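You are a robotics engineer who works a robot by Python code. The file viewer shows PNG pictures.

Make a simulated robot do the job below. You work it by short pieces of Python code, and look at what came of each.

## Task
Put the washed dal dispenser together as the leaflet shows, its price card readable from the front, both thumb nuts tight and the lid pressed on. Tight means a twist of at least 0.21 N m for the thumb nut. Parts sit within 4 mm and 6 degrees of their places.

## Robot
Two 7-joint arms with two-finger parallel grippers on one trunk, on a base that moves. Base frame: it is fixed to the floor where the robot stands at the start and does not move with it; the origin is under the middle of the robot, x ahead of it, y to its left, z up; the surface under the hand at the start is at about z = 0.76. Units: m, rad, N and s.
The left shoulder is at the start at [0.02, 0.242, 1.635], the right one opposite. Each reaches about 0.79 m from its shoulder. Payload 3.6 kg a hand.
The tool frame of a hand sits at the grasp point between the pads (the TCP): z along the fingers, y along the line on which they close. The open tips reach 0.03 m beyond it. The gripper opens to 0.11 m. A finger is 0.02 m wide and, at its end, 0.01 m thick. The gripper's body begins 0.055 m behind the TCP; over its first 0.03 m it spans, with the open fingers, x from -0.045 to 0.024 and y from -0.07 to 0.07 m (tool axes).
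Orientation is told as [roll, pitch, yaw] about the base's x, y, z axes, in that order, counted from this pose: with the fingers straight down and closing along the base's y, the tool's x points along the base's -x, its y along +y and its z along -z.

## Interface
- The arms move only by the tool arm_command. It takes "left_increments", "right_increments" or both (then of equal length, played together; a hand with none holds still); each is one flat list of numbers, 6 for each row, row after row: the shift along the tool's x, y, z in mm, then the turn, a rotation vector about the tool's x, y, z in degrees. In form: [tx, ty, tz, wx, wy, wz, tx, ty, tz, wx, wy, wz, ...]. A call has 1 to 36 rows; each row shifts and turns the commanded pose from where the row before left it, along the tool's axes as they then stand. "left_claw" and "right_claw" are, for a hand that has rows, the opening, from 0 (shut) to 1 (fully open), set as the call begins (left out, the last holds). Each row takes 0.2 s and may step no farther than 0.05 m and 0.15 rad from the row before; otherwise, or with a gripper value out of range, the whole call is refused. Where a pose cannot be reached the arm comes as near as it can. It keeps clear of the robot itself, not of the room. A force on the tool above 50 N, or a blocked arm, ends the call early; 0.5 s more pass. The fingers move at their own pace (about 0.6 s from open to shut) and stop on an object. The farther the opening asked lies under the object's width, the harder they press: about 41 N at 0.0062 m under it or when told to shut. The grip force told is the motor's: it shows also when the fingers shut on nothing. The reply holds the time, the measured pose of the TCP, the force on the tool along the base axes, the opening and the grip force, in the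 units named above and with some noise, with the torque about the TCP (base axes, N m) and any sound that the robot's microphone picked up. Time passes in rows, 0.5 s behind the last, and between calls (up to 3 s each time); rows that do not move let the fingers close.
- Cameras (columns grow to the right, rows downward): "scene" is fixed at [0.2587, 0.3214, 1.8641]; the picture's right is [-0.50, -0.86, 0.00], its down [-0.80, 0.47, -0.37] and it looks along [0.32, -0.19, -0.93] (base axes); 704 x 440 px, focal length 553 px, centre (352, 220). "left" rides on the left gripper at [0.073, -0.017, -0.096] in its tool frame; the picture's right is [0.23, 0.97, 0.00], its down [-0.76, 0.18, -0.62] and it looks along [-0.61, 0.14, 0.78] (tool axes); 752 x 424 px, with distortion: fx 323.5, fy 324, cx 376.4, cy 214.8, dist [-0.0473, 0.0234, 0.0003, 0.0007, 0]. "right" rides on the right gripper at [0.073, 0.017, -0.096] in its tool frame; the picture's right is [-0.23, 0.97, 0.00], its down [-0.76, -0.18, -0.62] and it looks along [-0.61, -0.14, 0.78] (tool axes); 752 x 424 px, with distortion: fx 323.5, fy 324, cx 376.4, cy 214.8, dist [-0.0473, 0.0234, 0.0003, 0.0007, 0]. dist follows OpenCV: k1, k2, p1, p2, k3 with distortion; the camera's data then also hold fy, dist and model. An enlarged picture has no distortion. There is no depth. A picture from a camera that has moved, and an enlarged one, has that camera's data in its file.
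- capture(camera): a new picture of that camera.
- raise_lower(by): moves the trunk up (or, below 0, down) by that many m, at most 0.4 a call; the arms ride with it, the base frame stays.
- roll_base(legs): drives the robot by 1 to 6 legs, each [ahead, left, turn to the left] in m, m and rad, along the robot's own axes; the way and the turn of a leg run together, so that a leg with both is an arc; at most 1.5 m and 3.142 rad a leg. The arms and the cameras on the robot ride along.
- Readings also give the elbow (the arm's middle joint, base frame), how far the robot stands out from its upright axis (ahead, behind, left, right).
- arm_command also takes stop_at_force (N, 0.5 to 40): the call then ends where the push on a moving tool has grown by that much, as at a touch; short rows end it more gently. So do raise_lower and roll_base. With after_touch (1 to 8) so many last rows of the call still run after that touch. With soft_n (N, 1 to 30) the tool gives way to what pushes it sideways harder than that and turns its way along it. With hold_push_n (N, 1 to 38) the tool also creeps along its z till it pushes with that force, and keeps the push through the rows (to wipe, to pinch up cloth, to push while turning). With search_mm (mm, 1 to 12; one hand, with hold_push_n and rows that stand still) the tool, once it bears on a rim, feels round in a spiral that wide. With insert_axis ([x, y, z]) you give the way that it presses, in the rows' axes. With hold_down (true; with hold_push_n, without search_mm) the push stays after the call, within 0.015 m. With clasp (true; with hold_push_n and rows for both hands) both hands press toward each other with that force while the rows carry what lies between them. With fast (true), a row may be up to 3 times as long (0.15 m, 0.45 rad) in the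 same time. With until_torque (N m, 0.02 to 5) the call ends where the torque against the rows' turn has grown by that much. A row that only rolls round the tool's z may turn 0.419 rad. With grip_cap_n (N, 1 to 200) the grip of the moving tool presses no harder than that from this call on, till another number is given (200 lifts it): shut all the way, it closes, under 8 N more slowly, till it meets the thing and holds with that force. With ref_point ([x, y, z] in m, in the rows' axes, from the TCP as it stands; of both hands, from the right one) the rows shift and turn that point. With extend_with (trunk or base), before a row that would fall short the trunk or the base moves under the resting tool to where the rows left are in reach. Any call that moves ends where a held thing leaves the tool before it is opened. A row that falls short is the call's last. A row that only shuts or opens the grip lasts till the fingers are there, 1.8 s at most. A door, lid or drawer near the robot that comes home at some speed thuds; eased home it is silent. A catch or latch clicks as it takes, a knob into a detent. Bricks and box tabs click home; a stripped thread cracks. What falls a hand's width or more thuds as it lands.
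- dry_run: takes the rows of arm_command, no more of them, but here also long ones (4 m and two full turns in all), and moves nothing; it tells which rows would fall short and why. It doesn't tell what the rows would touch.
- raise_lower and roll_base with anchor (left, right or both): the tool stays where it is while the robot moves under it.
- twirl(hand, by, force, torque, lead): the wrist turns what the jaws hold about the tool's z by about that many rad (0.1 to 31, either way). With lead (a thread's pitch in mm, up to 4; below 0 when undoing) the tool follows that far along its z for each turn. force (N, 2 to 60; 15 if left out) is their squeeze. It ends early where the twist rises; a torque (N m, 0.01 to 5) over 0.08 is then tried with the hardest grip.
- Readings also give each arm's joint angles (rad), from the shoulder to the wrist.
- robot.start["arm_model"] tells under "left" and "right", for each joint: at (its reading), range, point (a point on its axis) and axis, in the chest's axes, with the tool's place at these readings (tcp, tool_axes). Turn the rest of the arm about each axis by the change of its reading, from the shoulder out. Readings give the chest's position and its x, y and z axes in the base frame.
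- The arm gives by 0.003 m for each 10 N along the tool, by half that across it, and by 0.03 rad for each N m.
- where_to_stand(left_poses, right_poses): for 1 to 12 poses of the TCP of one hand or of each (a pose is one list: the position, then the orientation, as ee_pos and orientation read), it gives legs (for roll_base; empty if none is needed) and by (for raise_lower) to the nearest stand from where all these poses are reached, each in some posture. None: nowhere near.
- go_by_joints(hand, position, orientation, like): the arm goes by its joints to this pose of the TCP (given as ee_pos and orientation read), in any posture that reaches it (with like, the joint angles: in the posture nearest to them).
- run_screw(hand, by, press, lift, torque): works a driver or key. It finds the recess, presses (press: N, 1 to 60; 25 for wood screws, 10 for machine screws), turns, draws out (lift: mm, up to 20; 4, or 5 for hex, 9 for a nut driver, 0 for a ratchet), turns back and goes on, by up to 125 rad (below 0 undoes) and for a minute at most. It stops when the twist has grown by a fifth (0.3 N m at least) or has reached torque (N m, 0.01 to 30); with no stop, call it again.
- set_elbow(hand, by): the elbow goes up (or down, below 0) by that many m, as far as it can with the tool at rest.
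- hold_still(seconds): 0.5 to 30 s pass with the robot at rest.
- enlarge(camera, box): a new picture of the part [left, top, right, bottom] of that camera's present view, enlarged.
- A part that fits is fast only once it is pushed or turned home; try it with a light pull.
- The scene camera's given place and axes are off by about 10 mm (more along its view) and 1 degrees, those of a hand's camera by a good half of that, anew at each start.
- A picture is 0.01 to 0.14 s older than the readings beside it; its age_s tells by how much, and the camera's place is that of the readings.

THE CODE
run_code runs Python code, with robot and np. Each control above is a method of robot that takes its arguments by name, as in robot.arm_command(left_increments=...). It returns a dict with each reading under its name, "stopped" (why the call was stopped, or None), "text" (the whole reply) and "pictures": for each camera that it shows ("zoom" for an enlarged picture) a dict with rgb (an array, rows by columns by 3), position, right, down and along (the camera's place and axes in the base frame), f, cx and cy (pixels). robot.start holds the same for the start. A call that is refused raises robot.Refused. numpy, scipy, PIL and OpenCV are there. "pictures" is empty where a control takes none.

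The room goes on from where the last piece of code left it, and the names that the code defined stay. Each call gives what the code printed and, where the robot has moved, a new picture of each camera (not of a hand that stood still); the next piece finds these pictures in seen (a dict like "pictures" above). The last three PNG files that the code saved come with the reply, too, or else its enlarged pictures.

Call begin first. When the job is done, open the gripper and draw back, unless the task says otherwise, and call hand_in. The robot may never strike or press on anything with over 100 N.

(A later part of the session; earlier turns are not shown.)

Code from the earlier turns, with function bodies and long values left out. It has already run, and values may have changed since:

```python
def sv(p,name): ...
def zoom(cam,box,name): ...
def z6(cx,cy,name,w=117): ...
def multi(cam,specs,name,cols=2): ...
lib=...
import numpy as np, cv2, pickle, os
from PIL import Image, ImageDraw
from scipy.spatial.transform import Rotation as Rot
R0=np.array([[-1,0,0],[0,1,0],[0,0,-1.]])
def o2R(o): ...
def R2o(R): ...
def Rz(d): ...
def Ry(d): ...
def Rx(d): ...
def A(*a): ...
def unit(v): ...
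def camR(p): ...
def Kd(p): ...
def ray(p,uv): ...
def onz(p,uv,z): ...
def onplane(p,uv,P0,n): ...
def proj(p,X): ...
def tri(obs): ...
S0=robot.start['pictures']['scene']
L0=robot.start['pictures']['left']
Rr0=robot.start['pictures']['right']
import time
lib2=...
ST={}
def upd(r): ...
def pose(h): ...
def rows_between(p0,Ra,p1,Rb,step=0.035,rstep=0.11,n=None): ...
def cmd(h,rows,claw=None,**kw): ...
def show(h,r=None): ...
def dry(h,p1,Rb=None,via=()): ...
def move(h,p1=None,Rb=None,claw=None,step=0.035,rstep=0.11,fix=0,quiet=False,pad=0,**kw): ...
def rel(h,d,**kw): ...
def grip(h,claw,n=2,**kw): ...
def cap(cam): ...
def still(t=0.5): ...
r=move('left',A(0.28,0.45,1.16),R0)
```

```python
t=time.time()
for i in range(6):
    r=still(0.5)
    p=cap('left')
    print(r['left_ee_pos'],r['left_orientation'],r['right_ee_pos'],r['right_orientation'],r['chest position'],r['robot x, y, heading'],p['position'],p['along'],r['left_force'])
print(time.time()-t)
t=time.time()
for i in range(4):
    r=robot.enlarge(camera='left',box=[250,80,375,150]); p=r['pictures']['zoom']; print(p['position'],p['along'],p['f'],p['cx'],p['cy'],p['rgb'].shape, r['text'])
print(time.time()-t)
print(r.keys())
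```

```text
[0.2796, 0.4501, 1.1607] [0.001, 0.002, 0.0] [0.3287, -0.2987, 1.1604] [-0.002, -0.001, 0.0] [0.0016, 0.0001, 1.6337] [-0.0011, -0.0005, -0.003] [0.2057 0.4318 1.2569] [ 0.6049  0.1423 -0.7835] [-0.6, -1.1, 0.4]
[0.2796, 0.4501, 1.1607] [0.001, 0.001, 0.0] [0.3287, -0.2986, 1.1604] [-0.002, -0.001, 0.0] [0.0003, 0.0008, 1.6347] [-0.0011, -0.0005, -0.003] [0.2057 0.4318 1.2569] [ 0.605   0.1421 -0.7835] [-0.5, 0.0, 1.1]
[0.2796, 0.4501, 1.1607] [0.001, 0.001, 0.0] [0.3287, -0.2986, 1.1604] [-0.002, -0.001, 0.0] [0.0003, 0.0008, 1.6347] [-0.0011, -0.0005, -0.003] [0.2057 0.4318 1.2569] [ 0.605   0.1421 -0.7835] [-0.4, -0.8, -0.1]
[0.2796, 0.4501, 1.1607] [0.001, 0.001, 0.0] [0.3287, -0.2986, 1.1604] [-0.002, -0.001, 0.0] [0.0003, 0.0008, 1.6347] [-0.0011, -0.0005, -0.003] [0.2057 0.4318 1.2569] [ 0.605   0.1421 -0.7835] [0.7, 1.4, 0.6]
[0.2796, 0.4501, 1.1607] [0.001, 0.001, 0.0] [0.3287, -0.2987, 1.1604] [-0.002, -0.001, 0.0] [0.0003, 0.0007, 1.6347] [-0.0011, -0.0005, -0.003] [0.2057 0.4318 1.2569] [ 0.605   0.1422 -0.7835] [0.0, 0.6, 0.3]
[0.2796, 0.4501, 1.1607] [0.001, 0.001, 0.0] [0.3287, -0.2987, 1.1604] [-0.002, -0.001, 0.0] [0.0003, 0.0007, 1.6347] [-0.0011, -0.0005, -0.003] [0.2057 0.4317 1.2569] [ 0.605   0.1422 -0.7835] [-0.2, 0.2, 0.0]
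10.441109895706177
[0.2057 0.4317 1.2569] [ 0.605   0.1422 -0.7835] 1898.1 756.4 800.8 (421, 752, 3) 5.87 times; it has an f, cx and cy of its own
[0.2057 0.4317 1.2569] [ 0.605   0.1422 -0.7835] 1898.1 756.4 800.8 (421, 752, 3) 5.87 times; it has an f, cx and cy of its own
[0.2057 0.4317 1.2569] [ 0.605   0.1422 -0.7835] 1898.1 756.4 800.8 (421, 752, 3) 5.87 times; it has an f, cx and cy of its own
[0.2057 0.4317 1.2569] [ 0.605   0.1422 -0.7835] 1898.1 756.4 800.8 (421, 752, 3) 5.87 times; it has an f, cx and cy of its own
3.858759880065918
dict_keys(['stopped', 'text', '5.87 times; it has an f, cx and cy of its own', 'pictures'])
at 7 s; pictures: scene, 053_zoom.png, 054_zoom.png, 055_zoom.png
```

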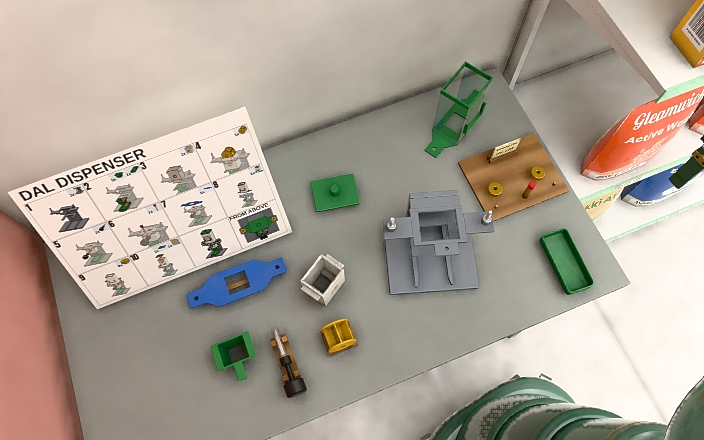

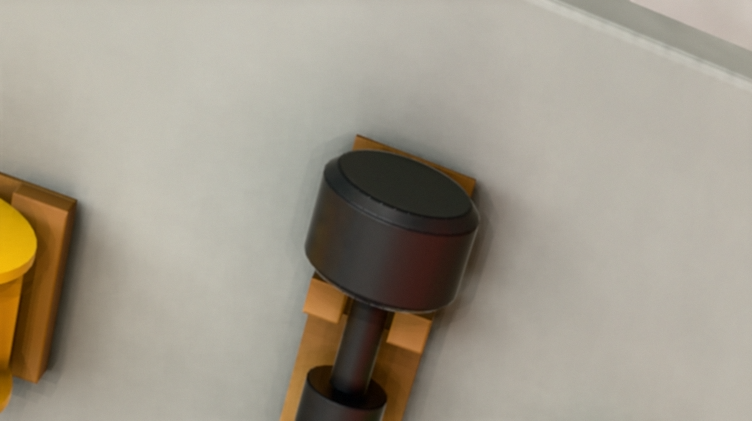

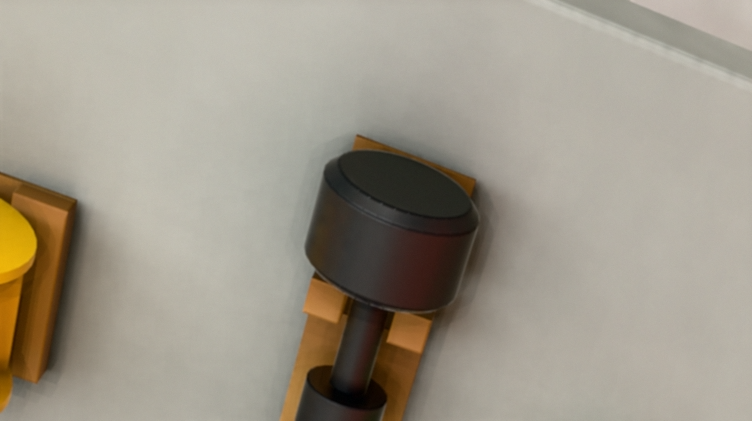

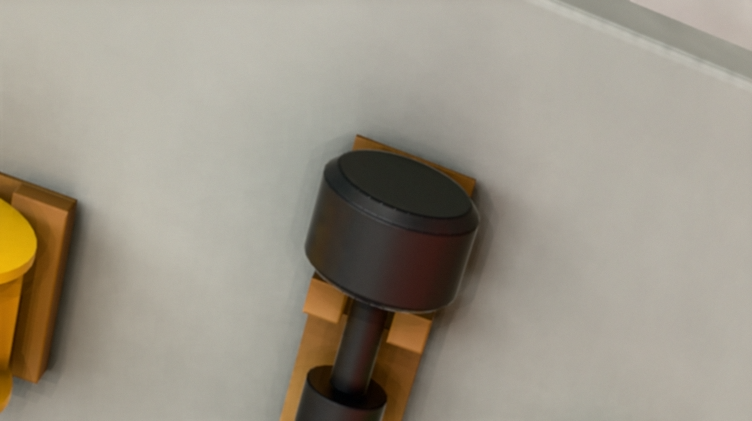

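```python
lib3 = r'''
NOM={'left':(A(0.073,-0.017,-0.096),np.stack([A(0.2275,0.9738,0),A(-0.7617,0.1780,-0.6229),A(-0.6066,0.1417,0.7823)],1)),
     'right':(A(0.073,0.017,-0.096),np.stack([A(-0.2275,0.9738,0),A(-0.7617,-0.1780,-0.6229),A(-0.6066,-0.1417,0.7823)],1))}
def rawzoom(cam,box):
    p=dict(robot.enlarge(camera=cam,box=[float(b) for b in box])['pictures']['zoom']); p['cam']=cam
    p['rgb']=np.asarray(p['rgb']).astype(np.uint8); return p
def mosaic(cam,box,z):
    W,H=(704,440) if cam=='scene' else (752,424)
    f0=553. if cam=='scene' else 323.5
    w,h=W/z,H/z
    nx=max(1,int(np.ceil((box[2]-box[0]-w)/(w*0.9)-1e-6))+1); ny=max(1,int(np.ceil((box[3]-box[1]-h)/(h*0.88)-1e-6))+1)
    tiles=[]
    for y in (np.linspace(box[1],box[3]-h,ny) if ny>1 else [(box[1]+box[3]-h)/2]):
        for x in (np.linspace(box[0],box[2]-w,nx) if nx>1 else [(box[0]+box[2]-w)/2]):
            x=min(max(x,0),W-w); y=min(max(y,0),H-h)
            tiles.append(rawzoom(cam,[x,y,x+w,y+h]))
    F=np.mean([t['f'] for t in tiles])
    x0=min((0-t['cx'])/t['f']*F for t in tiles); x1=max((t['rgb'].shape[1]-t['cx'])/t['f']*F for t in tiles)
    y0=min((0-t['cy'])/t['f']*F for t in tiles); y1=max((t['rgb'].shape[0]-t['cy'])/t['f']*F for t in tiles)
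    Wm,Hm=int(x1-x0),int(y1-y0); acc=np.zeros((Hm,Wm,3));wt=np.zeros((Hm,Wm))
    for t in tiles:
        s=F/t['f']; M=np.array([[s,0,-x0-s*t['cx']+0.5*(s-1)],[0,s,-y0-s*t['cy']+0.5*(s-1)]])
        hh,ww=t['rgb'].shape[:2]
        m=np.minimum.outer(np.minimum(np.arange(hh),np.arange(hh)[::-1]),np.minimum(np.arange(ww),np.arange(ww)[::-1])).astype(np.float32)**2
        m=cv2.warpAffine(m,M,(Wm,Hm)); im=cv2.warpAffine(t['rgb'].astype(np.float32),M,(Wm,Hm),flags=cv2.INTER_CUBIC,borderMode=cv2.BORDER_REPLICATE)
        acc+=im*m[...,None]; wt+=m
    p={k:tiles[0][k] for k in('position','right','down','along','cam')}
    p.update(f=F,cx=-x0,cy=-y0,rgb=np.clip(acc/np.maximum(wt,1e-6)[...,None],0,255).astype(np.uint8))
    return p
def lookpose(h,T,dist,az,el,roll=0,uv=(376,130)):
    # camera sees T at pixel uv; az: heading of the view, el: degrees below the horizon
    c,Rc=NOM[h]
    dt=Rc@unit([(uv[0]-376.4)/323.5,(uv[1]-214.8)/324,1])
    d=Rz(az)@A(np.cos(np.radians(el)),0,-np.sin(np.radians(el)))
    yb=Rz(az)@A(0,1,0); yt=unit(A(0,1,0)-dt*dt[1])
    Rb=np.stack([d,yb,np.cross(d,yb)],1)@np.stack([dt,yt,np.cross(dt,yt)],1).T
    Rb=Rot.from_rotvec(d*np.radians(roll)).as_matrix()@Rb
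    return np.array(T)-d*dist-Rb@c,Rb
'''
open('lib3.py','w').write(lib3); exec(lib3)
REF=mosaic('scene',[0,100,300,315],4)
sv(REF,'ref.png'); print(REF['rgb'].shape,REF['f'],REF['cx'],REF['cy'])
print(tri([(S0,(292,232)),(seen['scene'],(292,232))][:1]+[(L0,(397,223))]))
TL=A(0.76,0.40,0.83)
for a in [(0.36,0,55,0),(0.36,-30,55,0),(0.36,30,55,0),(0.33,0,70,50),(0.33,0,70,-50)]:
    p,R=lookpose('left',TL,*a); print(a,p,np.degrees(R2o(R)),dry('left',p,R))
```

```text
(859, 1199, 3) 2213.7999999999997 1407.9999999999995 479.99999999999994
(array([0.6589, 0.2304, 0.8194]), array([4.31, 4.31]))
(0.36, 0, 55, 0) [0.645  0.4063 1.0448] [ -4.3595 -11.7581  -2.1052] left hand would fall short: row 3, 4 (row 3: the arm is stretched; short by 0.066 m and 0.052 rad; the last pose is in reach with the trunk moved by -0.35 m; with extend_with the robot looks for a place from which the rows are in reach)
(0.36, -30, 55, 0) [0.6636 0.4629 1.0448] [ -4.3595 -11.7581 -32.1052] left hand would fall short: row 3, 4, 5 (row 3: the arm is stretched; short by 0.039 m and 0.052 rad; the last pose is in reach with the trunk moved by -0.55 m; with extend_with the robot looks for a place from which the rows are in reach)
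(0.36, 30, 55, 0) [0.6573 0.348  1.0448] [ -4.3595 -11.7581  27.8948] left hand would fall short: row 4, 5 (row 4: the arm is stretched; short by 0.079 m and 0.105 rad; the last pose is in reach with the trunk moved by -0.3 m; with extend_with the robot looks for a place from which the rows are in reach)
(0.33, 0, 70, 50) [0.7096 0.3818 1.0371] [ 10.2765  10.2531 -47.5929] left hand would fall short: row 3, 4, 5 (row 3: the arm is stretched; short by 0.054 m and 0.105 rad; no clear posture reaches the last pose from here; it does with the base 0.2 m ahead and 0.0 to the left and the trunk moved by -0.15; with extend_with the robot looks for a place from which the rows are in reach)
(0.33, 0, 70, -50) [0.7005 0.4263 1.0338] [-20.5338   9.1576  43.5612] left hand would fall short: row 3, 4, 5 (row 3: the arm is stretched; short by 0.072 m and 0.14 rad; no clear posture reaches the last pose from here; it does with the base 0.2 m ahead and 0.0 to the left and the trunk moved by -0.3; with extend_with the robot looks for a place from which the rows are in reach)
at 7 s; pictures: scene, ref.png
```

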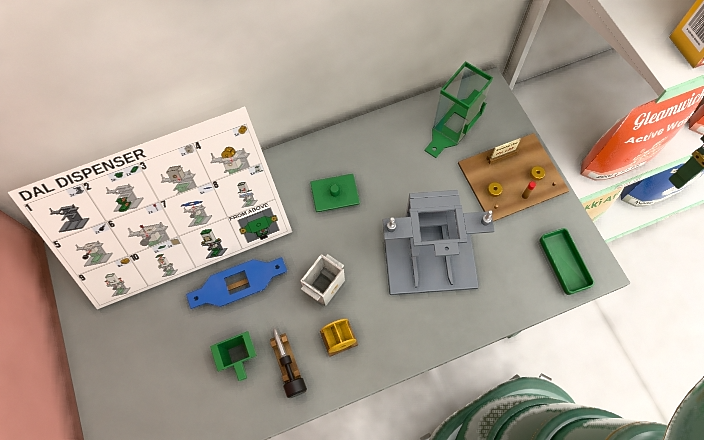

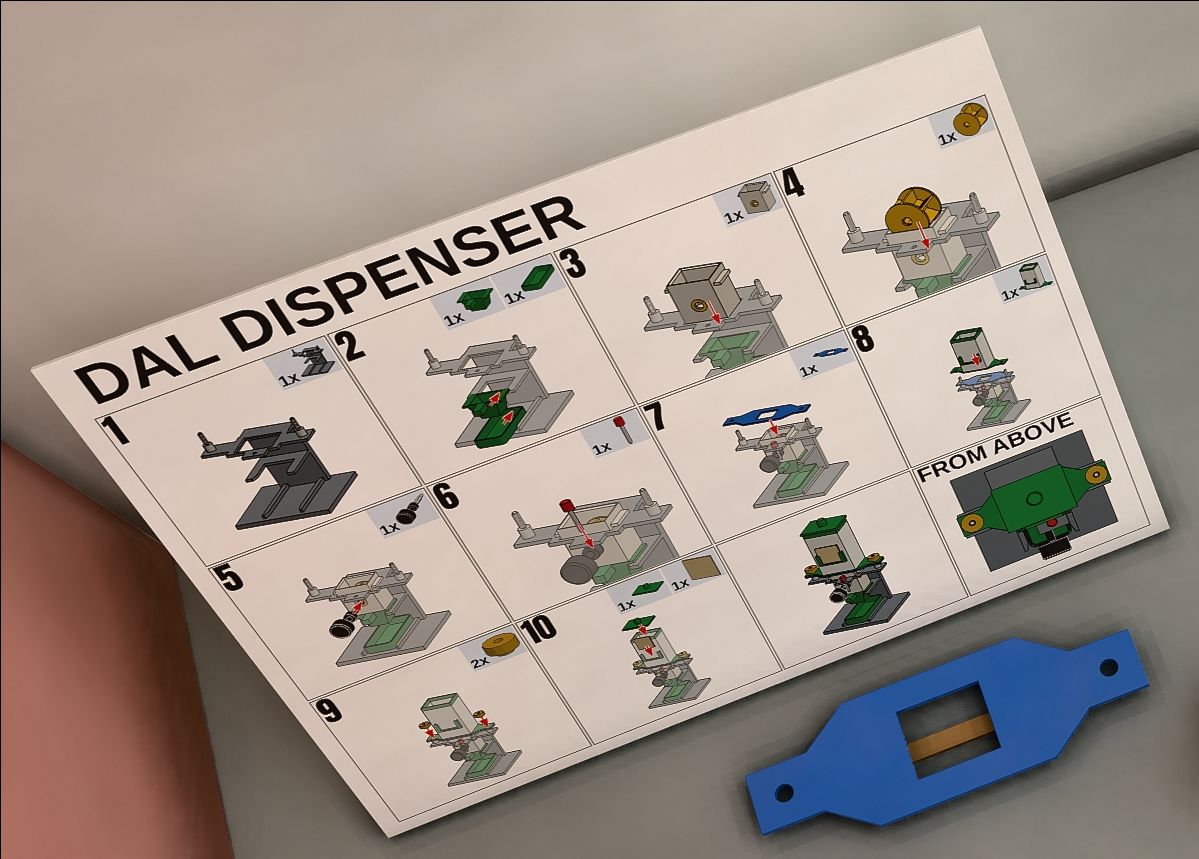

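```python
r=upd(robot.raise_lower(by=-0.2,anchor='both')); print(r['text'])
for a in [(0.36,0,55,0),(0.36,-30,55,0),(0.36,30,55,0),(0.33,0,70,50),(0.33,0,70,-50)]:
    p,R=lookpose('left',TL,*a); print(a,p,np.degrees(R2o(R)),dry('left',p,R))
```

```text
time_s: 9.0
left_ee_pos: [0.2797, 0.4498, 1.1605]
left_orientation: [0.001, 0.001, 0.0]
left_force: [-0.5, 0.7, -0.9]
left_torque: [0.03, 0.01, -0.02]
left_grip_width: 0.1096
left_grasp_force: 0.1
left_joint angles: [-0.171, 0.463, 0.349, 1.885, 1.367, -2.321, 0.696]
left_elbow: [0.0021, 0.3897, 1.3014]
right_ee_pos: [0.3289, -0.299, 1.1605]
right_orientation: [-0.002, -0.001, 0.0]
right_force: [-0.3, 0.1, -0.2]
right_torque: [-0.01, -0.01, -0.03]
right_grip_width: 0.1098
right_grasp_force: 0.0
right_joint angles: [0.037, -0.044, 0.222, 1.946, 1.0, -2.59, 0.813]
right_elbow: [0.0597, -0.2353, 1.2647]
right hand out of reach, approached as far as the arm can: row 1
trunk travel left (down, up): [-0.686, 0.077]
robot x, y, heading: [-0.0011, -0.0005, -0.003]
stands out: [0.388, 0.286, 0.519, 0.369]
chest position: [0.0015, 0.0003, 1.5746]
chest axes: [[1.0, 0.0, -0.0016], [0.0, 1.0, 0.0001], [0.0016, -0.0001, 1.0]]
(0.36, 0, 55, 0) [0.645  0.4063 1.0448] [ -4.3595 -11.7581  -2.1052] left hand would fall short: row 3, 4 (row 3: the arm is stretched; short by 0.022 m and 0.017 rad; the last pose is in reach with the trunk moved by -0.25 m; with extend_with the robot looks for a place from which the rows are in reach)
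(0.36, -30, 55, 0) [0.6636 0.4629 1.0448] [ -4.3595 -11.7581 -32.1052] left hand would fall short: row 4, 5 (row 4: the arm is stretched; short by 0.081 m and 0.105 rad; the last pose is in reach with the trunk moved by -0.5 m; with extend_with the robot looks for a place from which the rows are in reach)
(0.36, 30, 55, 0) [0.6573 0.348  1.0448] [ -4.3595 -11.7581  27.8948] left hand would fall short: row 4, 5 (row 4: the arm is stretched; short by 0.031 m and 0.035 rad; the last pose is in reach with the trunk moved by -0.25 m; with extend_with the robot looks for a place from which the rows are in reach)
(0.33, 0, 70, 50) [0.7096 0.3818 1.0371] [ 10.2765  10.2531 -47.5929] left hand would fall short: row 3, 4, 5 (row 3: the arm is stretched; short by 0.013 m and 0.017 rad; no clear posture reaches the last pose from here; it does with the base 0.2 m ahead and 0.0 to the left and the trunk moved by -0.15; with extend_with the robot looks for a place from which the rows are in reach)
(0.33, 0, 70, -50) [0.7005 0.4263 1.0338] [-20.5338   9.1576  43.5612] left hand would fall short: row 3, 4, 5 (row 3: the arm is stretched; short by 0.034 m and 0.07 rad; no clear posture reaches the last pose from here; it does with the base 0.2 m ahead and 0.0 to the left and the trunk moved by -0.15; with extend_with the robot looks for a place from which the rows are in reach)
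at 9 s; pictures: scene
```

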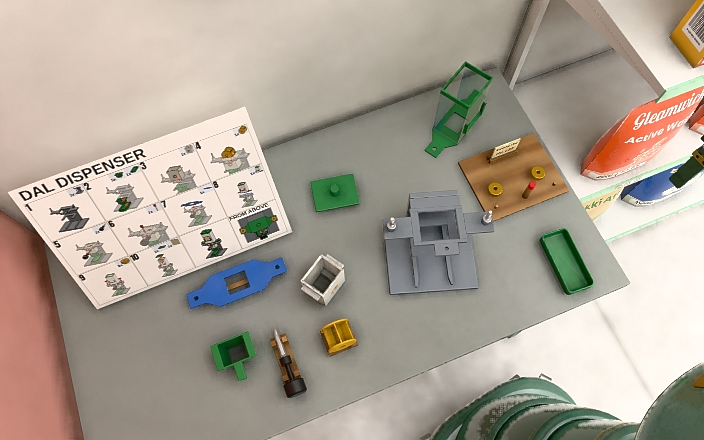

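```python
lib4 = r'''
AM=robot.start['arm_model']
def fk(h,q,full=False):
    m=AM[h]; R=np.eye(3); t=np.zeros(3); pts=[];axs=[]
    for i in range(7):
        a=unit(m['axis'][i]); p=np.array(m['point'][i])
        pts.append(R@p+t); axs.append(R@a)
        Ri=Rot.from_rotvec(a*(q[i]-m['at'][i])).as_matrix()
        t=t+R@(p-Ri@p); R=R@Ri
    P=R@np.array(m['tcp'])+t; RR=R@np.array(m['tool_axes']).T
    return (P,RR,np.array(pts),np.array(axs)) if full else (P,RR)
def ik1(h,P,R,q0,it=80,marg=0.03):
    rg=np.array(AM[h]['range']); lo=rg[:,0]+marg;hi=rg[:,1]-marg; q=np.clip(np.array(q0,float),lo,hi)
    for k in range(it):
        p,RR,pts,ax=fk(h,q,True)
        e=np.r_[P-p,0.3*Rot.from_matrix(R@RR.T).as_rotvec()]
        if np.linalg.norm(e)<3e-4: return q,np.linalg.norm(e)
        J=np.vstack([np.cross(ax,p-pts).T,0.3*ax.T])
        dq=J.T@np.linalg.solve(J@J.T+4e-4*np.eye(6),e)
        blk=((q<=lo+1e-6)&(dq<0))|((q>=hi-1e-6)&(dq>0))
        if blk.any():
            J[:,blk]=0; dq=J.T@np.linalg.solve(J@J.T+4e-4*np.eye(6),e)
        dq*=min(1,0.35/np.abs(dq).max()); q=np.clip(q+dq,lo,hi)
    return q,np.linalg.norm(e)
def chest(): return np.array(ST['chest position']),np.array(ST['chest axes']).T
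def iks(h,P,R,C=None,n=14,seed=0):
    c,Rc=chest() if C is None else C
    Pl=Rc.T@(np.array(P)-c); Rl=Rc.T@R
    rg=np.array(AM[h]['range']); rs=np.random.RandomState(seed); out=[]
    for i in range(n):
        q0=np.array(ST[h+'_joint angles']) if i==0 else np.r_[rs.uniform(-0.2,1.0),rs.uniform(-0.2,1.0),rs.uniform(-0.8,0.8),rs.uniform(0.8,2),rs.uniform(-2.5,2.5,3)]
        q,e=ik1(h,Pl,Rl,q0)
        if e<4e-4:
            pts=fk(h,q,True)[2]@Rc.T+c
            out.append((q,np.min(np.minimum(q-rg[:,0],rg[:,1]-q)),pts[3]))
    return out
'''
open('lib4.py','w').write(lib4); exec(lib4)
for h in('left','right'):
    P,R=fk(h,ST[h+'_joint angles']); c,Rc=chest(); print(Rc@P+c,pose(h)[0],np.degrees(R2o(Rc@R)))
move('right',A(0.44,-0.20,1.17),R0); move('left',A(0.45,0.40,1.17),R0)
r=upd(robot.raise_lower(by=-0.09)); print(r['text'])
```

```text
[0.2799 0.4494 1.1605] [0.2797 0.4498 1.1605] [-0.0319 -0.0692 -0.0002]
[ 0.3296 -0.299   1.1593] [ 0.3289 -0.299   1.1605] [-0.0439 -0.0314  0.0227]
right p [ 0.4392 -0.2005  1.1701] o [-0.11  0.06  0.  ] F [-0.8, -0.2, 0.3] T [0.0, -0.05, -0.01] w 0.1098 gf 0.1 stop None
   > right joints allow a turn about the tool's z of: [0.175, -4.363]
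left p [0.4486 0.3988 1.1707] o [ 0.06  0.34 -0.06] F [0.2, 0.1, -0.1] T [0.01, 0.0, -0.05] w 0.1096 gf 0.1 stop None
   > left joints allow a turn about the tool's z of: [3.84, -3.665]
time_s: 13.8
left_ee_pos: [0.4489, 0.401, 1.0808]
left_orientation: [0.001, 0.001, -0.002]
left_force: [-0.8, 0.0, -0.3]
left_torque: [-0.02, 0.02, 0.01]
left_grip_width: 0.1096
left_grasp_force: 0.1
left_joint angles: [0.426, 0.501, -0.124, 1.372, 1.286, -2.187, 0.78]
left_elbow: [0.16, 0.3872, 1.2417]
right_ee_pos: [0.4403, -0.1997, 1.0805]
right_orientation: [-0.002, -0.001, 0.0]
right_force: [0.5, -0.8, 0.3]
right_torque: [0.02, 0.01, 0.02]
right_grip_width: 0.1098
right_grasp_force: 0.0
right_joint angles: [0.365, -0.119, -0.002, 1.548, 0.833, -2.452, 0.953]
right_elbow: [0.1585, -0.204, 1.2038]
trunk travel left (down, up): [-0.596, 0.167]
robot x, y, heading: [-0.0011, -0.0005, -0.003]
stands out: [0.508, 0.286, 0.47, 0.301]
chest position: [0.003, -0.0, 1.483]
chest axes: [[1.0, 0.0, -0.0077], [0.0, 1.0, -0.0001], [0.0077, 0.0001, 1.0]]
at 14 s; pictures: scene, right, left
```

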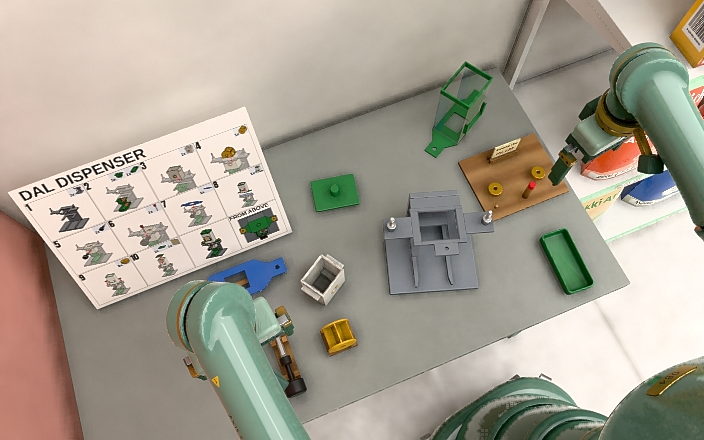

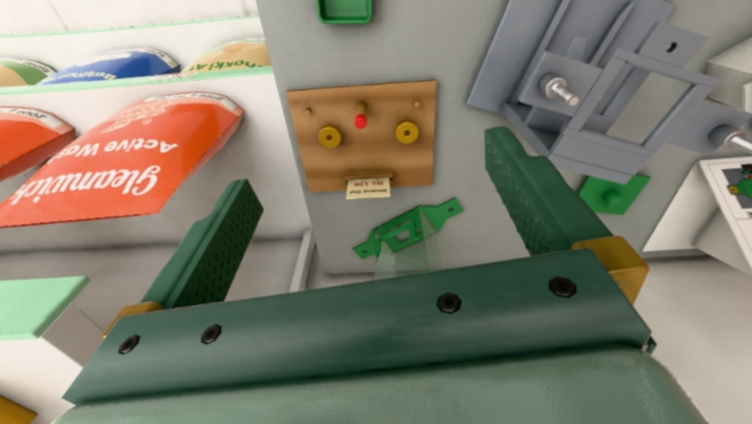

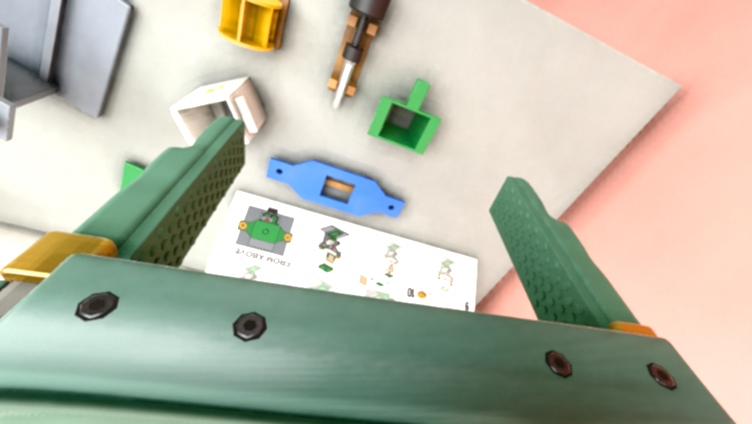

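```python
TL=A(0.74,0.38,0.82)
cands=[(0.38,0,52,0),(0.38,-30,52,0),(0.38,30,52,0),(0.36,0,65,50),(0.36,0,65,-50),(0.45,0,38,0),(0.45,10,42,-60),(0.45,-10,42,60),(0.34,0,75,0),(0.40,40,50,-40)]
for a in cands:
    p,R=lookpose('left',TL,*a); print(a,p,np.degrees(R2o(R)),dry('left',p,R)[:110])
```

```text
(0.38, 0, 52, 0) [0.6016 0.3863 1.0442] [ -4.2455 -14.756   -2.1314] left hand would fall short: row 2 (row 2: the arm is stretched; short by 0.01 m and 0.017 rad; the last pose i
(0.38, -30, 52, 0) [0.6233 0.4546 1.0442] [ -4.2455 -14.756  -32.1314] left hand would fall short: row 2, 3 (row 2: the arm is stretched; short by 0.007 m and 0.017 rad; the last po
(0.38, 30, 52, 0) [0.617  0.3163 1.0442] [ -4.2455 -14.756   27.8686] every row is in reach
(0.36, 0, 65, 50) [0.6591 0.3618 1.0491] [ 13.9929   6.8621 -47.0394] left hand would fall short: row 2, 3 (row 2: the arm is stretched; short by 0.014 m and 0.052 rad; the last po
(0.36, 0, 65, -50) [0.6503 0.4063 1.0451] [-23.9932   5.5201  43.1189] left hand would fall short: row 2, 3 (row 2: the arm is stretched; short by 0.028 m and 0.122 rad; the last po
(0.45, 0, 38, 0) [0.4963 0.3863 1.0472] [ -3.6576 -28.7454  -2.3509] every row is in reach
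(0.45, 10, 42, -60) [0.4982 0.3661 1.0488] [-44.8526  -5.7719  61.3756] every row is in reach
(0.45, -10, 42, 60) [0.5064 0.3988 1.0569] [ 35.5201  -3.1113 -64.5339] every row is in reach
(0.34, 0, 75, 0) [0.7106 0.3863 1.0418] [-5.0868  8.2288 -2.0825] left hand would fall short: row 2, 3 (row 2: the arm is stretched; short by 0.077 m and 0.052 rad; no clear po
(0.4, 40, 50, -40) [0.5968 0.2905 1.0476] [-29.1927  -9.4993  74.7885] every row is in reach
at 14 s; pictures: scene
```

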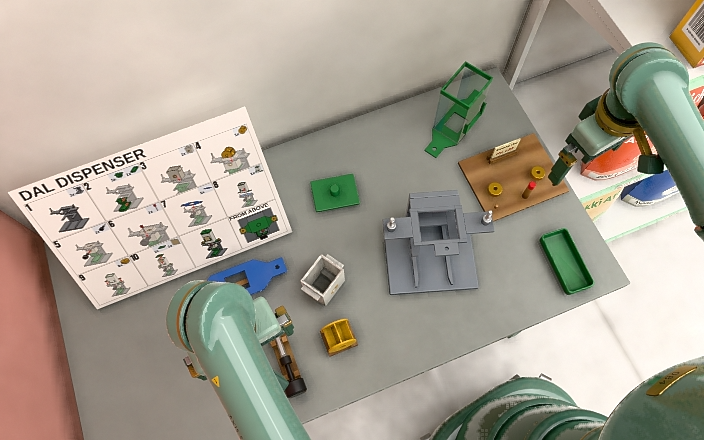

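```python
CAL={'left':[],'right':[]}
def calview(h,a,T):
    p,R=lookpose(h,T,*a)
    t=dry(h,p,R)
    if 'every row' not in t: print('skip',a,t[:90]); return
    r=move(h,p,R,quiet=True); still(0.7)
    m=mosaic(h,[190,10,570,270],3.0) if False else None
    z1=rawzoom(h,[190,20,566,232])
    P,RR=pose(h); z1['tcp']=P; z1['R']=RR
    CAL[h].append(z1); print(a,P,ST[h+'_elbow'],np.round(ST[h+'_joint angles'],2))
for a in [(0.45,0,38,0),(0.45,10,42,-60),(0.40,40,50,-40),(0.38,30,52,0),(0.42,0,48,0),(0.45,-10,42,60),(0.45,-30,42,0)]:
    calview('left',a,TL)
def sheet(ps,name,cols=3,sc=0.62):
    ims=[cv2.resize(p['rgb'],(int(752*sc),int(424*sc)),interpolation=cv2.INTER_AREA) for p in ps]
    while len(ims)%cols: ims.append(np.zeros_like(ims[0]))
    Image.fromarray(np.vstack([np.hstack(ims[i:i+cols]) for i in range(0,len(ims),cols)])).save(name)
sheet(CAL['left'],'a.png')
```

```text
(0.45, 0, 38, 0) [0.4978 0.3856 1.0462] [0.1174, 0.3842, 1.2177] [ 0.25  0.48 -0.07  1.41  0.96 -1.34  0.29]
(0.45, 10, 42, -60) [0.4975 0.366  1.05  ] [0.0962, 0.3354, 1.1928] [ 0.16  0.28  0.24  1.42  1.1  -1.22  0.97]
(0.4, 40, 50, -40) [0.5948 0.2891 1.048 ] [0.2105, 0.2631, 1.2321] [ 0.56  0.06  0.06  1.05  0.41 -1.26  1.52]
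(0.38, 30, 52, 0) [0.6164 0.3159 1.0448] [0.3059, 0.2736, 1.3462] [ 1.03  0.12 -0.15  0.22  0.48 -1.13  0.74]
(0.42, 0, 48, 0) [0.5598 0.3862 1.0629] [0.2173, 0.3411, 1.2587] [ 0.62  0.33 -0.    0.98  0.87 -1.56  0.22]
(0.45, -10, 42, 60) [0.5061 0.3995 1.0598] [0.1216, 0.409, 1.2375] [ 0.27  0.59 -0.33  1.49  0.61 -1.27 -0.44]
skip (0.45, -30, 42, 0) left hand would fall short: row 3 (row 3: the arm is stretched; short by 0.006 m and 0.035
at 31 s; pictures: scene, left, a.png
```

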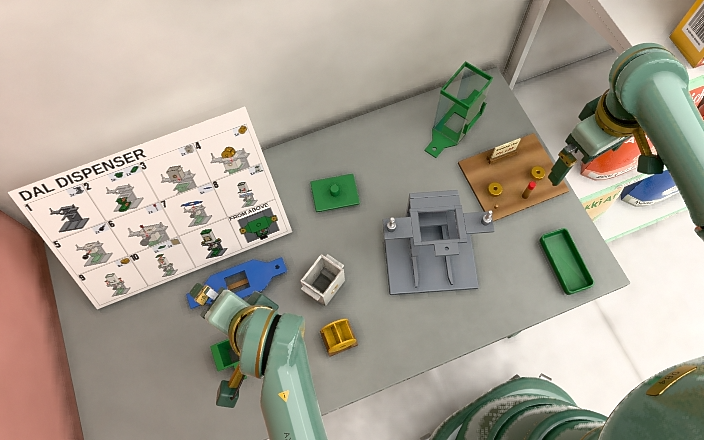

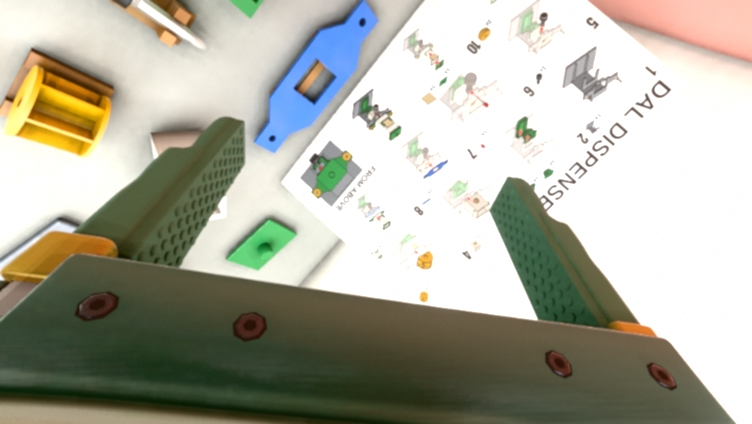

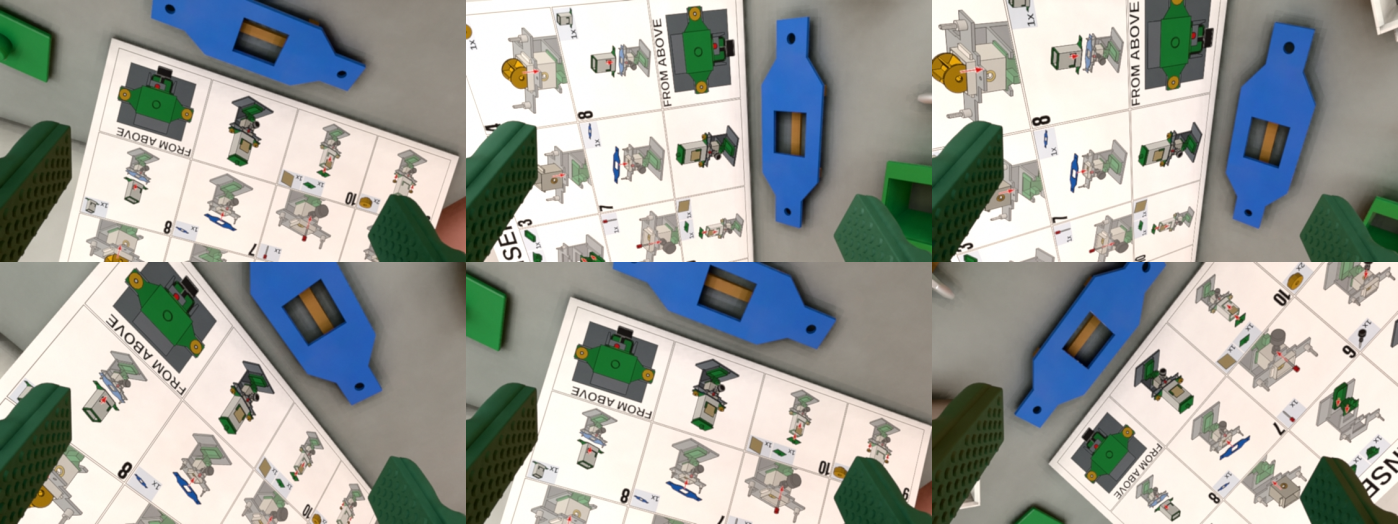

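```python
for a in [(0.50,-22,36,20),(0.60,0,36,0),(0.50,45,38,0),(0.55,25,50,0),(0.48,5,36,-100),(0.48,0,40,-30)]:
    calview('left',a,TL)
move('left',A(0.33,0.48,1.06),R0)
for a in [(0.55,55,40,0),(0.50,45,42,0),(0.50,45,42,-50),(0.50,45,42,50),(0.5,25,40,0),(0.58,35,34,30),(0.46,50,50,-20)]:
    p,R=lookpose('right',TL,*a); print(a,p,np.degrees(R2o(R)),dry('right',p,R)[:110])
```

```text
(0.5, -22, 36, 20) [0.4674 0.4872 1.0672] [0.0911, 0.4585, 1.2676] [ 0.18  0.77 -0.07  1.32  1.33 -1.21 -0.58]
(0.6, 0, 36, 0) [0.3655 0.3856 1.1263] [-0.0127, 0.454, 1.253] [-0.28  0.74  0.13  2.09  1.12 -1.44  0.62]
(0.5, 45, 38, 0) [0.5353 0.183  1.0739] [0.1888, 0.2239, 1.2176] [ 0.47 -0.03 -0.34  1.31  0.26 -1.75  1.6 ]
(0.55, 25, 50, 0) [0.5067 0.2777 1.173 ] [0.1924, 0.2518, 1.2228] [ 0.49  0.04  0.05  1.66  0.85 -2.35  1.19]
(0.48, 5, 36, -100) [0.4406 0.3808 1.0218] [0.0668, 0.2493, 1.1712] [ 0.08 -0.04  0.75  1.4   1.42 -1.24  0.79]
(0.48, 0, 40, -30) [0.4768 0.4009 1.0721] [0.1128, 0.3473, 1.2035] [ 0.23  0.3   0.34  1.45  1.15 -1.62  0.5 ]
left p [0.328  0.4817 1.0583] o [ 0.4   0.06 -0.06] F [-0.2, 0.2, -1.0] T [0.02, 0.0, 0.01] w 0.1096 gf 0.1 stop None
   > left joints allow a turn about the tool's z of: [3.665, -4.538]
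(0.55, 55, 40, 0) [0.5659 0.1209 1.1199] [  3.8468 -26.7793  57.3653] right hand would fall short: row 4 (row 4: joint 2 at its end (1 is at the shoulder); short by 0.014 m and 0.0
(0.5, 45, 42, 0) [0.5573 0.1888 1.0971] [  3.9377 -24.781   47.3257] right hand would fall short: row 5 (row 5: joint 2 at its end (1 is at the shoulder); short by 0.07 m and 0.15
(0.5, 45, 42, -50) [0.5373 0.2034 1.0929] [-30.7022  -8.8791  92.4019] right hand would fall short: row 6 (row 6: joint 2 at its end (1 is at the shoulder); short by 0.066 m and 0.2
(0.5, 45, 42, 50) [0.5645 0.1675 1.086 ] [ 39.914  -11.3206   1.0983] right hand would fall short: row 4 (row 4: joint 2 at its end (1 is at the shoulder); short by 0.066 m and 0.1
(0.5, 25, 40, 0) [0.4944 0.2588 1.0878] [  3.8468 -26.7793  27.3653] right hand would fall short: row 5 (row 5: joint 2 at its end (1 is at the shoulder); short by 0.083 m and 0.1
(0.58, 35, 34, 30) [0.4478 0.1513 1.0967] [ 31.4568 -27.0379   6.3289] every row is in reach
(0.46, 50, 50, -20) [0.6099 0.2317 1.1008] [ -8.7517 -14.1885  71.0844] right hand would fall short: row 4, 5 (row 4: joint 2 at its end (1 is at the shoulder); short by 0.091 m and
at 52 s; pictures: scene, left, 132_zoom.png, 136_zoom.png, 140_zoom.png
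```

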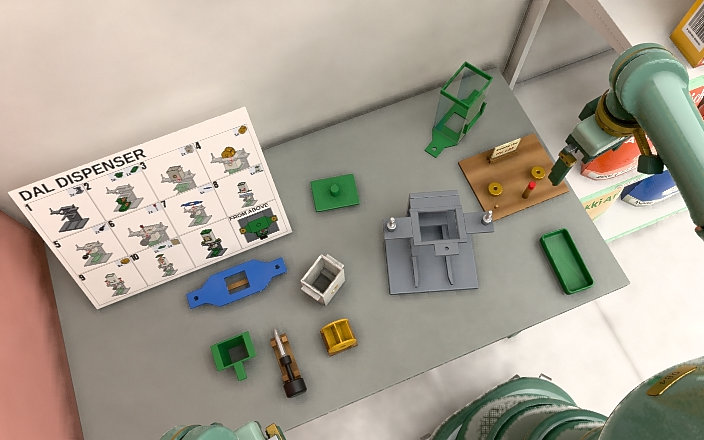

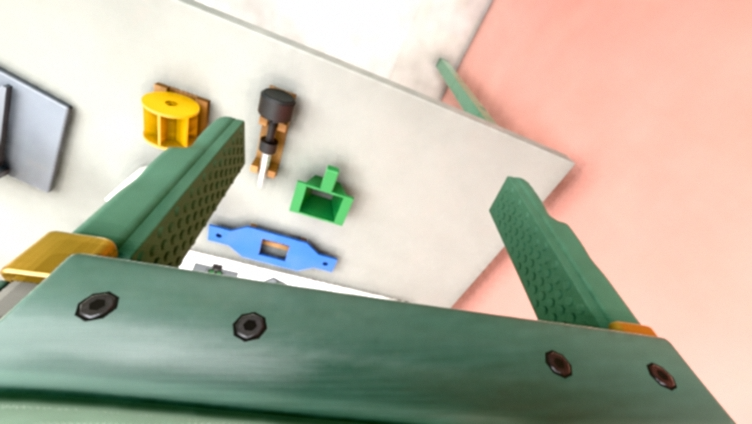

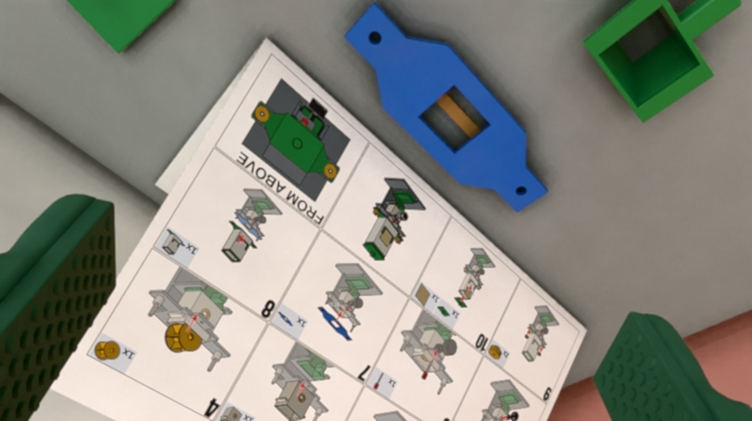

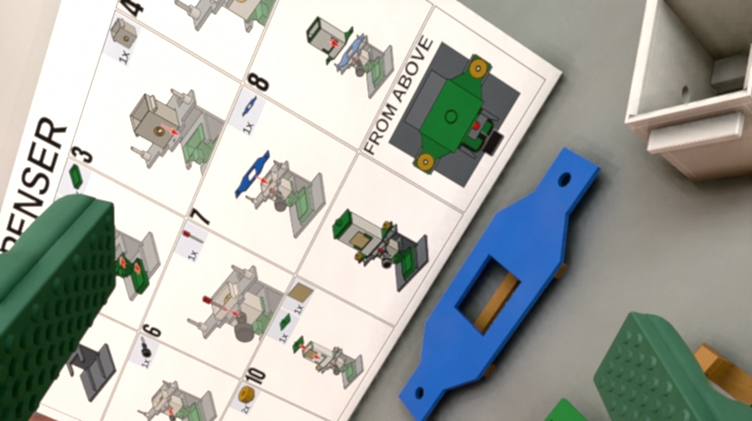

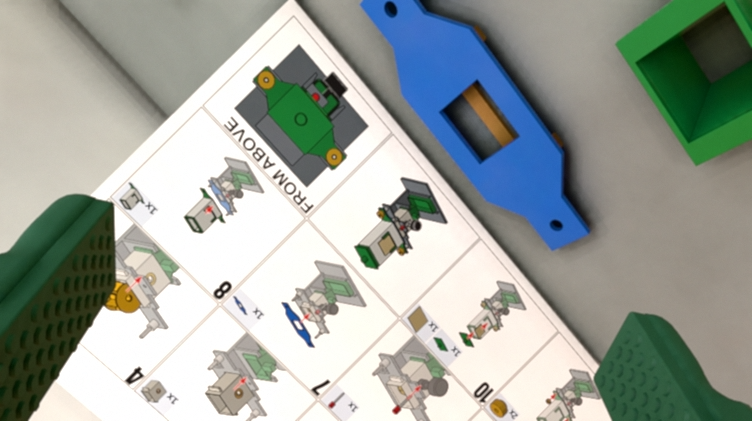

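```python
for a in [(0.62,50,34,0),(0.58,35,34,30),(0.62,45,34,60),(0.60,62,36,20),(0.60,55,36,-40),(0.68,45,30,-70),(0.72,35,30,0),(0.68,58,38,-10),(0.62,68,35,-20)]:
    p,R=lookpose('right',TL,*a); print(a,p,np.degrees(R2o(R)))
    if p[2]>1.075: calview('right',a,TL)
sheet(CAL['right'],'a.png')
```

```text
(0.62, 50, 34, 0) [0.4876 0.0699 1.1248] [  3.5528 -32.7739  52.5114]
(0.62, 50, 34, 0) [0.4891 0.0711 1.1274] [0.1975, -0.17, 1.2287] [ 0.52 -0.18 -0.52  1.33  0.84 -1.6   0.12]
(0.58, 35, 34, 30) [0.4478 0.1513 1.0967] [ 31.4568 -27.0379   6.3289]
(0.58, 35, 34, 30) [0.4474 0.1499 1.097 ] [0.186, -0.1654, 1.2257] [ 0.5  -0.18 -0.8   1.26  0.74 -1.22  0.88]
(0.62, 45, 34, 60) [0.4694 0.0695 1.1084] [ 51.3271 -10.7801  -7.2777]
(0.62, 45, 34, 60) [0.4701 0.0701 1.1095] [0.1823, -0.2229, 1.2148] [ 0.46 -0.01 -0.57  1.33  1.23 -1.24  0.81]
(0.6, 62, 36, 20) [0.5777 0.0416 1.1237] [ 22.0727 -28.4936  43.4549]
(0.6, 62, 36, 20) [0.5761 0.0399 1.1234] [0.301, -0.1573, 1.3659] [ 1.1  -0.22 -0.6   0.28  1.41 -1.31 -0.32]
(0.6, 55, 36, -40) [0.5137 0.0813 1.1244] [-29.2395 -18.5826  95.7419]
(0.6, 55, 36, -40) [0.5138 0.0808 1.1232] [0.2507, -0.2099, 1.2698] [ 0.78 -0.02 -1.03  1.25  0.8  -1.34 -0.2 ]
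(0.68, 45, 30, -70) [0.3836 0.0593 1.1145] [-49.8581  -2.5924 106.2361]
(0.68, 45, 30, -70) [0.3828 0.0617 1.1153] [0.1781, -0.2658, 1.2083] [ 0.5   0.17 -1.31  1.8   0.23 -1.57  0.04]
(0.72, 35, 30, 0) [0.3284 0.0844 1.1461] [  3.3342 -36.7699  37.6362]
(0.72, 35, 30, 0) [0.3295 0.083  1.1449] [0.0859, -0.204, 1.1786] [ 0.14 -0.05 -0.88  1.97  0.52 -1.75  0.76]
(0.68, 58, 38, -10) [0.5158 0.0196 1.1893] [ -5.1126 -27.7344  70.7791]
(0.68, 58, 38, -10) [0.5148 0.018  1.1878] [0.2481, -0.2226, 1.2662] [ 0.74 -0.01 -0.62  1.39  1.18 -1.85  0.08]
(0.62, 68, 35, -20) [0.5883 0.0161 1.1319] [-14.8101 -28.0918  91.2873]
(0.62, 68, 35, -20) [0.5895 0.0169 1.1339] [0.2832, -0.1942, 1.3136] [ 0.92 -0.09 -0.62  0.77  1.14 -1.37 -0.72]
at 76 s; pictures: scene, right, a.png
```

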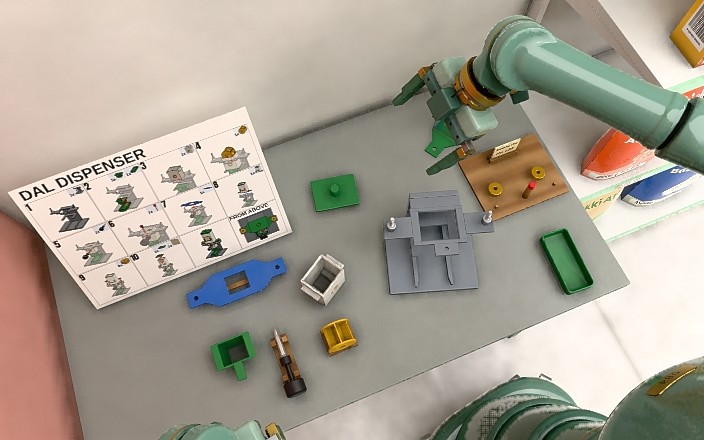

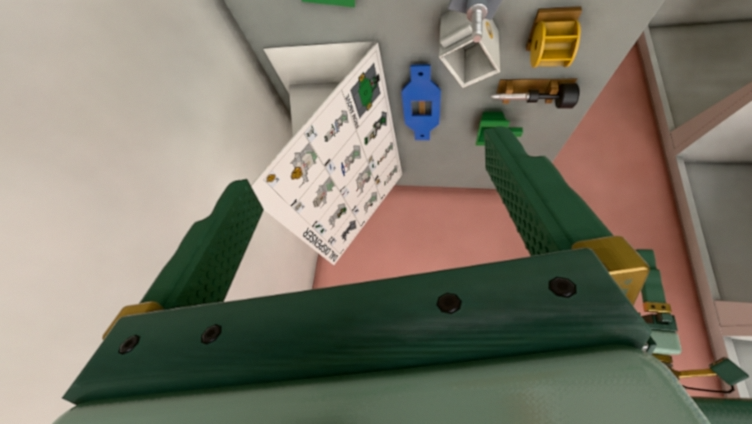

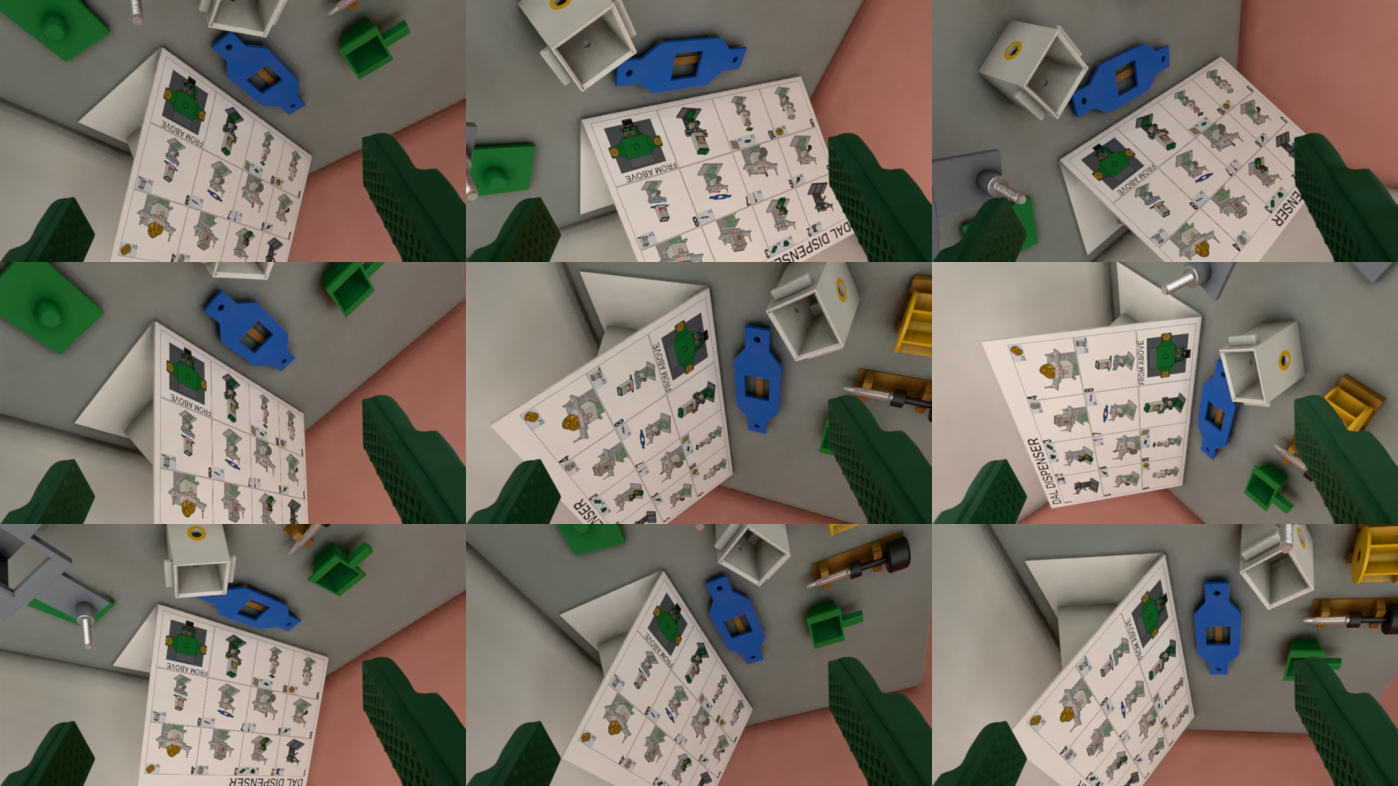

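```python
move('right',A(0.40,-0.20,1.10),R0)
gref=cv2.cvtColor(REF['rgb'],cv2.COLOR_RGB2GRAY)
mask=np.zeros_like(gref); cv2.fillPoly(mask,[np.array([[50,370],[975,40],[1155,520],[392,825]])],255)
sift=cv2.SIFT_create(4000,contrastThreshold=0.02)
kr,dr=sift.detectAndCompute(gref,mask)
pts=cv2.goodFeaturesToTrack(cv2.GaussianBlur(gref,(0,0),1.5),220,0.02,16,mask=cv2.erode(mask,np.ones((31,31))))[:,0,:].astype(int)
print(len(pts))
def refine(v,H):
    # H: ref idx -> view idx
    g=cv2.cvtColor(v['rgb'],cv2.COLOR_RGB2GRAY).astype(np.float32)
    for it in range(2):
        w=cv2.warpPerspective(g,H,gref.shape[::-1],flags=cv2.INTER_CUBIC|cv2.WARP_INVERSE_MAP,borderValue=0)
        gr=cv2.GaussianBlur(gref.astype(np.float32),(0,0),1.3)
        a=[];b=[]
        S=22 if it==0 else 4
        for (x,y) in pts:
            if y-20-S<0 or x-20-S<0 or y+21+S>gr.shape[0]: continue
            T=gr[y-20:y+21,x-20:x+21]; I=w[y-20-S:y+21+S,x-20-S:x+21+S]
            if I[S:-S,S:-S].min()<=0: continue
            c=cv2.matchTemplate(I,T,cv2.TM_CCOEFF_NORMED); j,i=np.unravel_index(c.argmax(),c.shape)
            if c[j,i]<0.8 or min(i,j)==0 or max(i,j)==2*S: continue
            dx=0.5*(c[j,i-1]-c[j,i+1])/(c[j,i-1]-2*c[j,i]+c[j,i+1]); dy=0.5*(c[j-1,i]-c[j+1,i])/(c[j-1,i]-2*c[j,i]+c[j+1,i])
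            a.append((x,y)); b.append((x+i-S+dx,y+j-S+dy))
        a=np.array(a,float); b=cv2.perspectiveTransform(np.array([b],float),H)[0]
        H,m=cv2.findHomography(a,b,cv2.RANSAC,1.5 if it==0 else 0.8); m=m[:,0]>0
    e=np.linalg.norm(cv2.perspectiveTransform(a[None],H)[0]-b,axis=1)[m]
    return a[m]+0.5,b[m]+0.5,np.sqrt((e**2).mean())
for h in CAL:
    for v in CAL[h]:
        g=cv2.cvtColor(v['rgb'],cv2.COLOR_RGB2GRAY); g2=cv2.resize(g,None,fx=2,fy=2,interpolation=cv2.INTER_CUBIC)
        k,d=sift.detectAndCompute(g2,None)
        ms=[m for m,n in cv2.BFMatcher().knnMatch(dr,d,k=2) if m.distance<0.8*n.distance]
        a=np.array([kr[m.queryIdx].pt for m in ms]); b=np.array([k[m.trainIdx].pt for m in ms])/2
        H,m=cv2.findHomography(a,b,cv2.RANSAC,3)
        try:
            assert m.sum()>=12
            v['a'],v['b'],e=refine(v,H); print(h,len(ms),m.sum(),len(v['a']),e)
        except Exception as ex: print(h,len(ms),m.sum(),'fail')
```

```text
right p [ 0.3986 -0.1986  1.1   ] o [-0.29 -0.29 -0.17] F [-0.8, 0.3, 0.2] T [0.03, 0.0, 0.02] w 0.1098 gf 0.1 stop None
   > right joints allow a turn about the tool's z of: [1.222, -4.538]
220
left 365 194 96 0.12825909453126827
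left 401 238 116 0.1682662331641829
left 425 193 88 0.15372543568680194
left 399 177 75 0.15290099254170178
left 402 218 87 0.13003071934767255
left 462 252 122 0.1567944554349509
left 368 201 122 0.1593288119942589
left 327 211 146 0.18259512202656836
left 218 98 121 0.2330566568336659
left 431 233 125 0.1340715725718354
left 347 204 133 0.17092564129878166
left 389 222 109 0.18896184180347242
right 141 57 161 0.14652453611970165
right 219 103 189 0.11878407255892086
right 191 83 187 0.13883295254350003
right 87 18 152 0.1528236572257204
right 136 67 183 0.140276976235924
right 155 73 220 0.13652540278257044
right 180 78 210 0.13750766350987859
right 106 42 165 0.144219995002301
right 81 14 169 0.1529374823588335
at 79 s; pictures: scene, right
```

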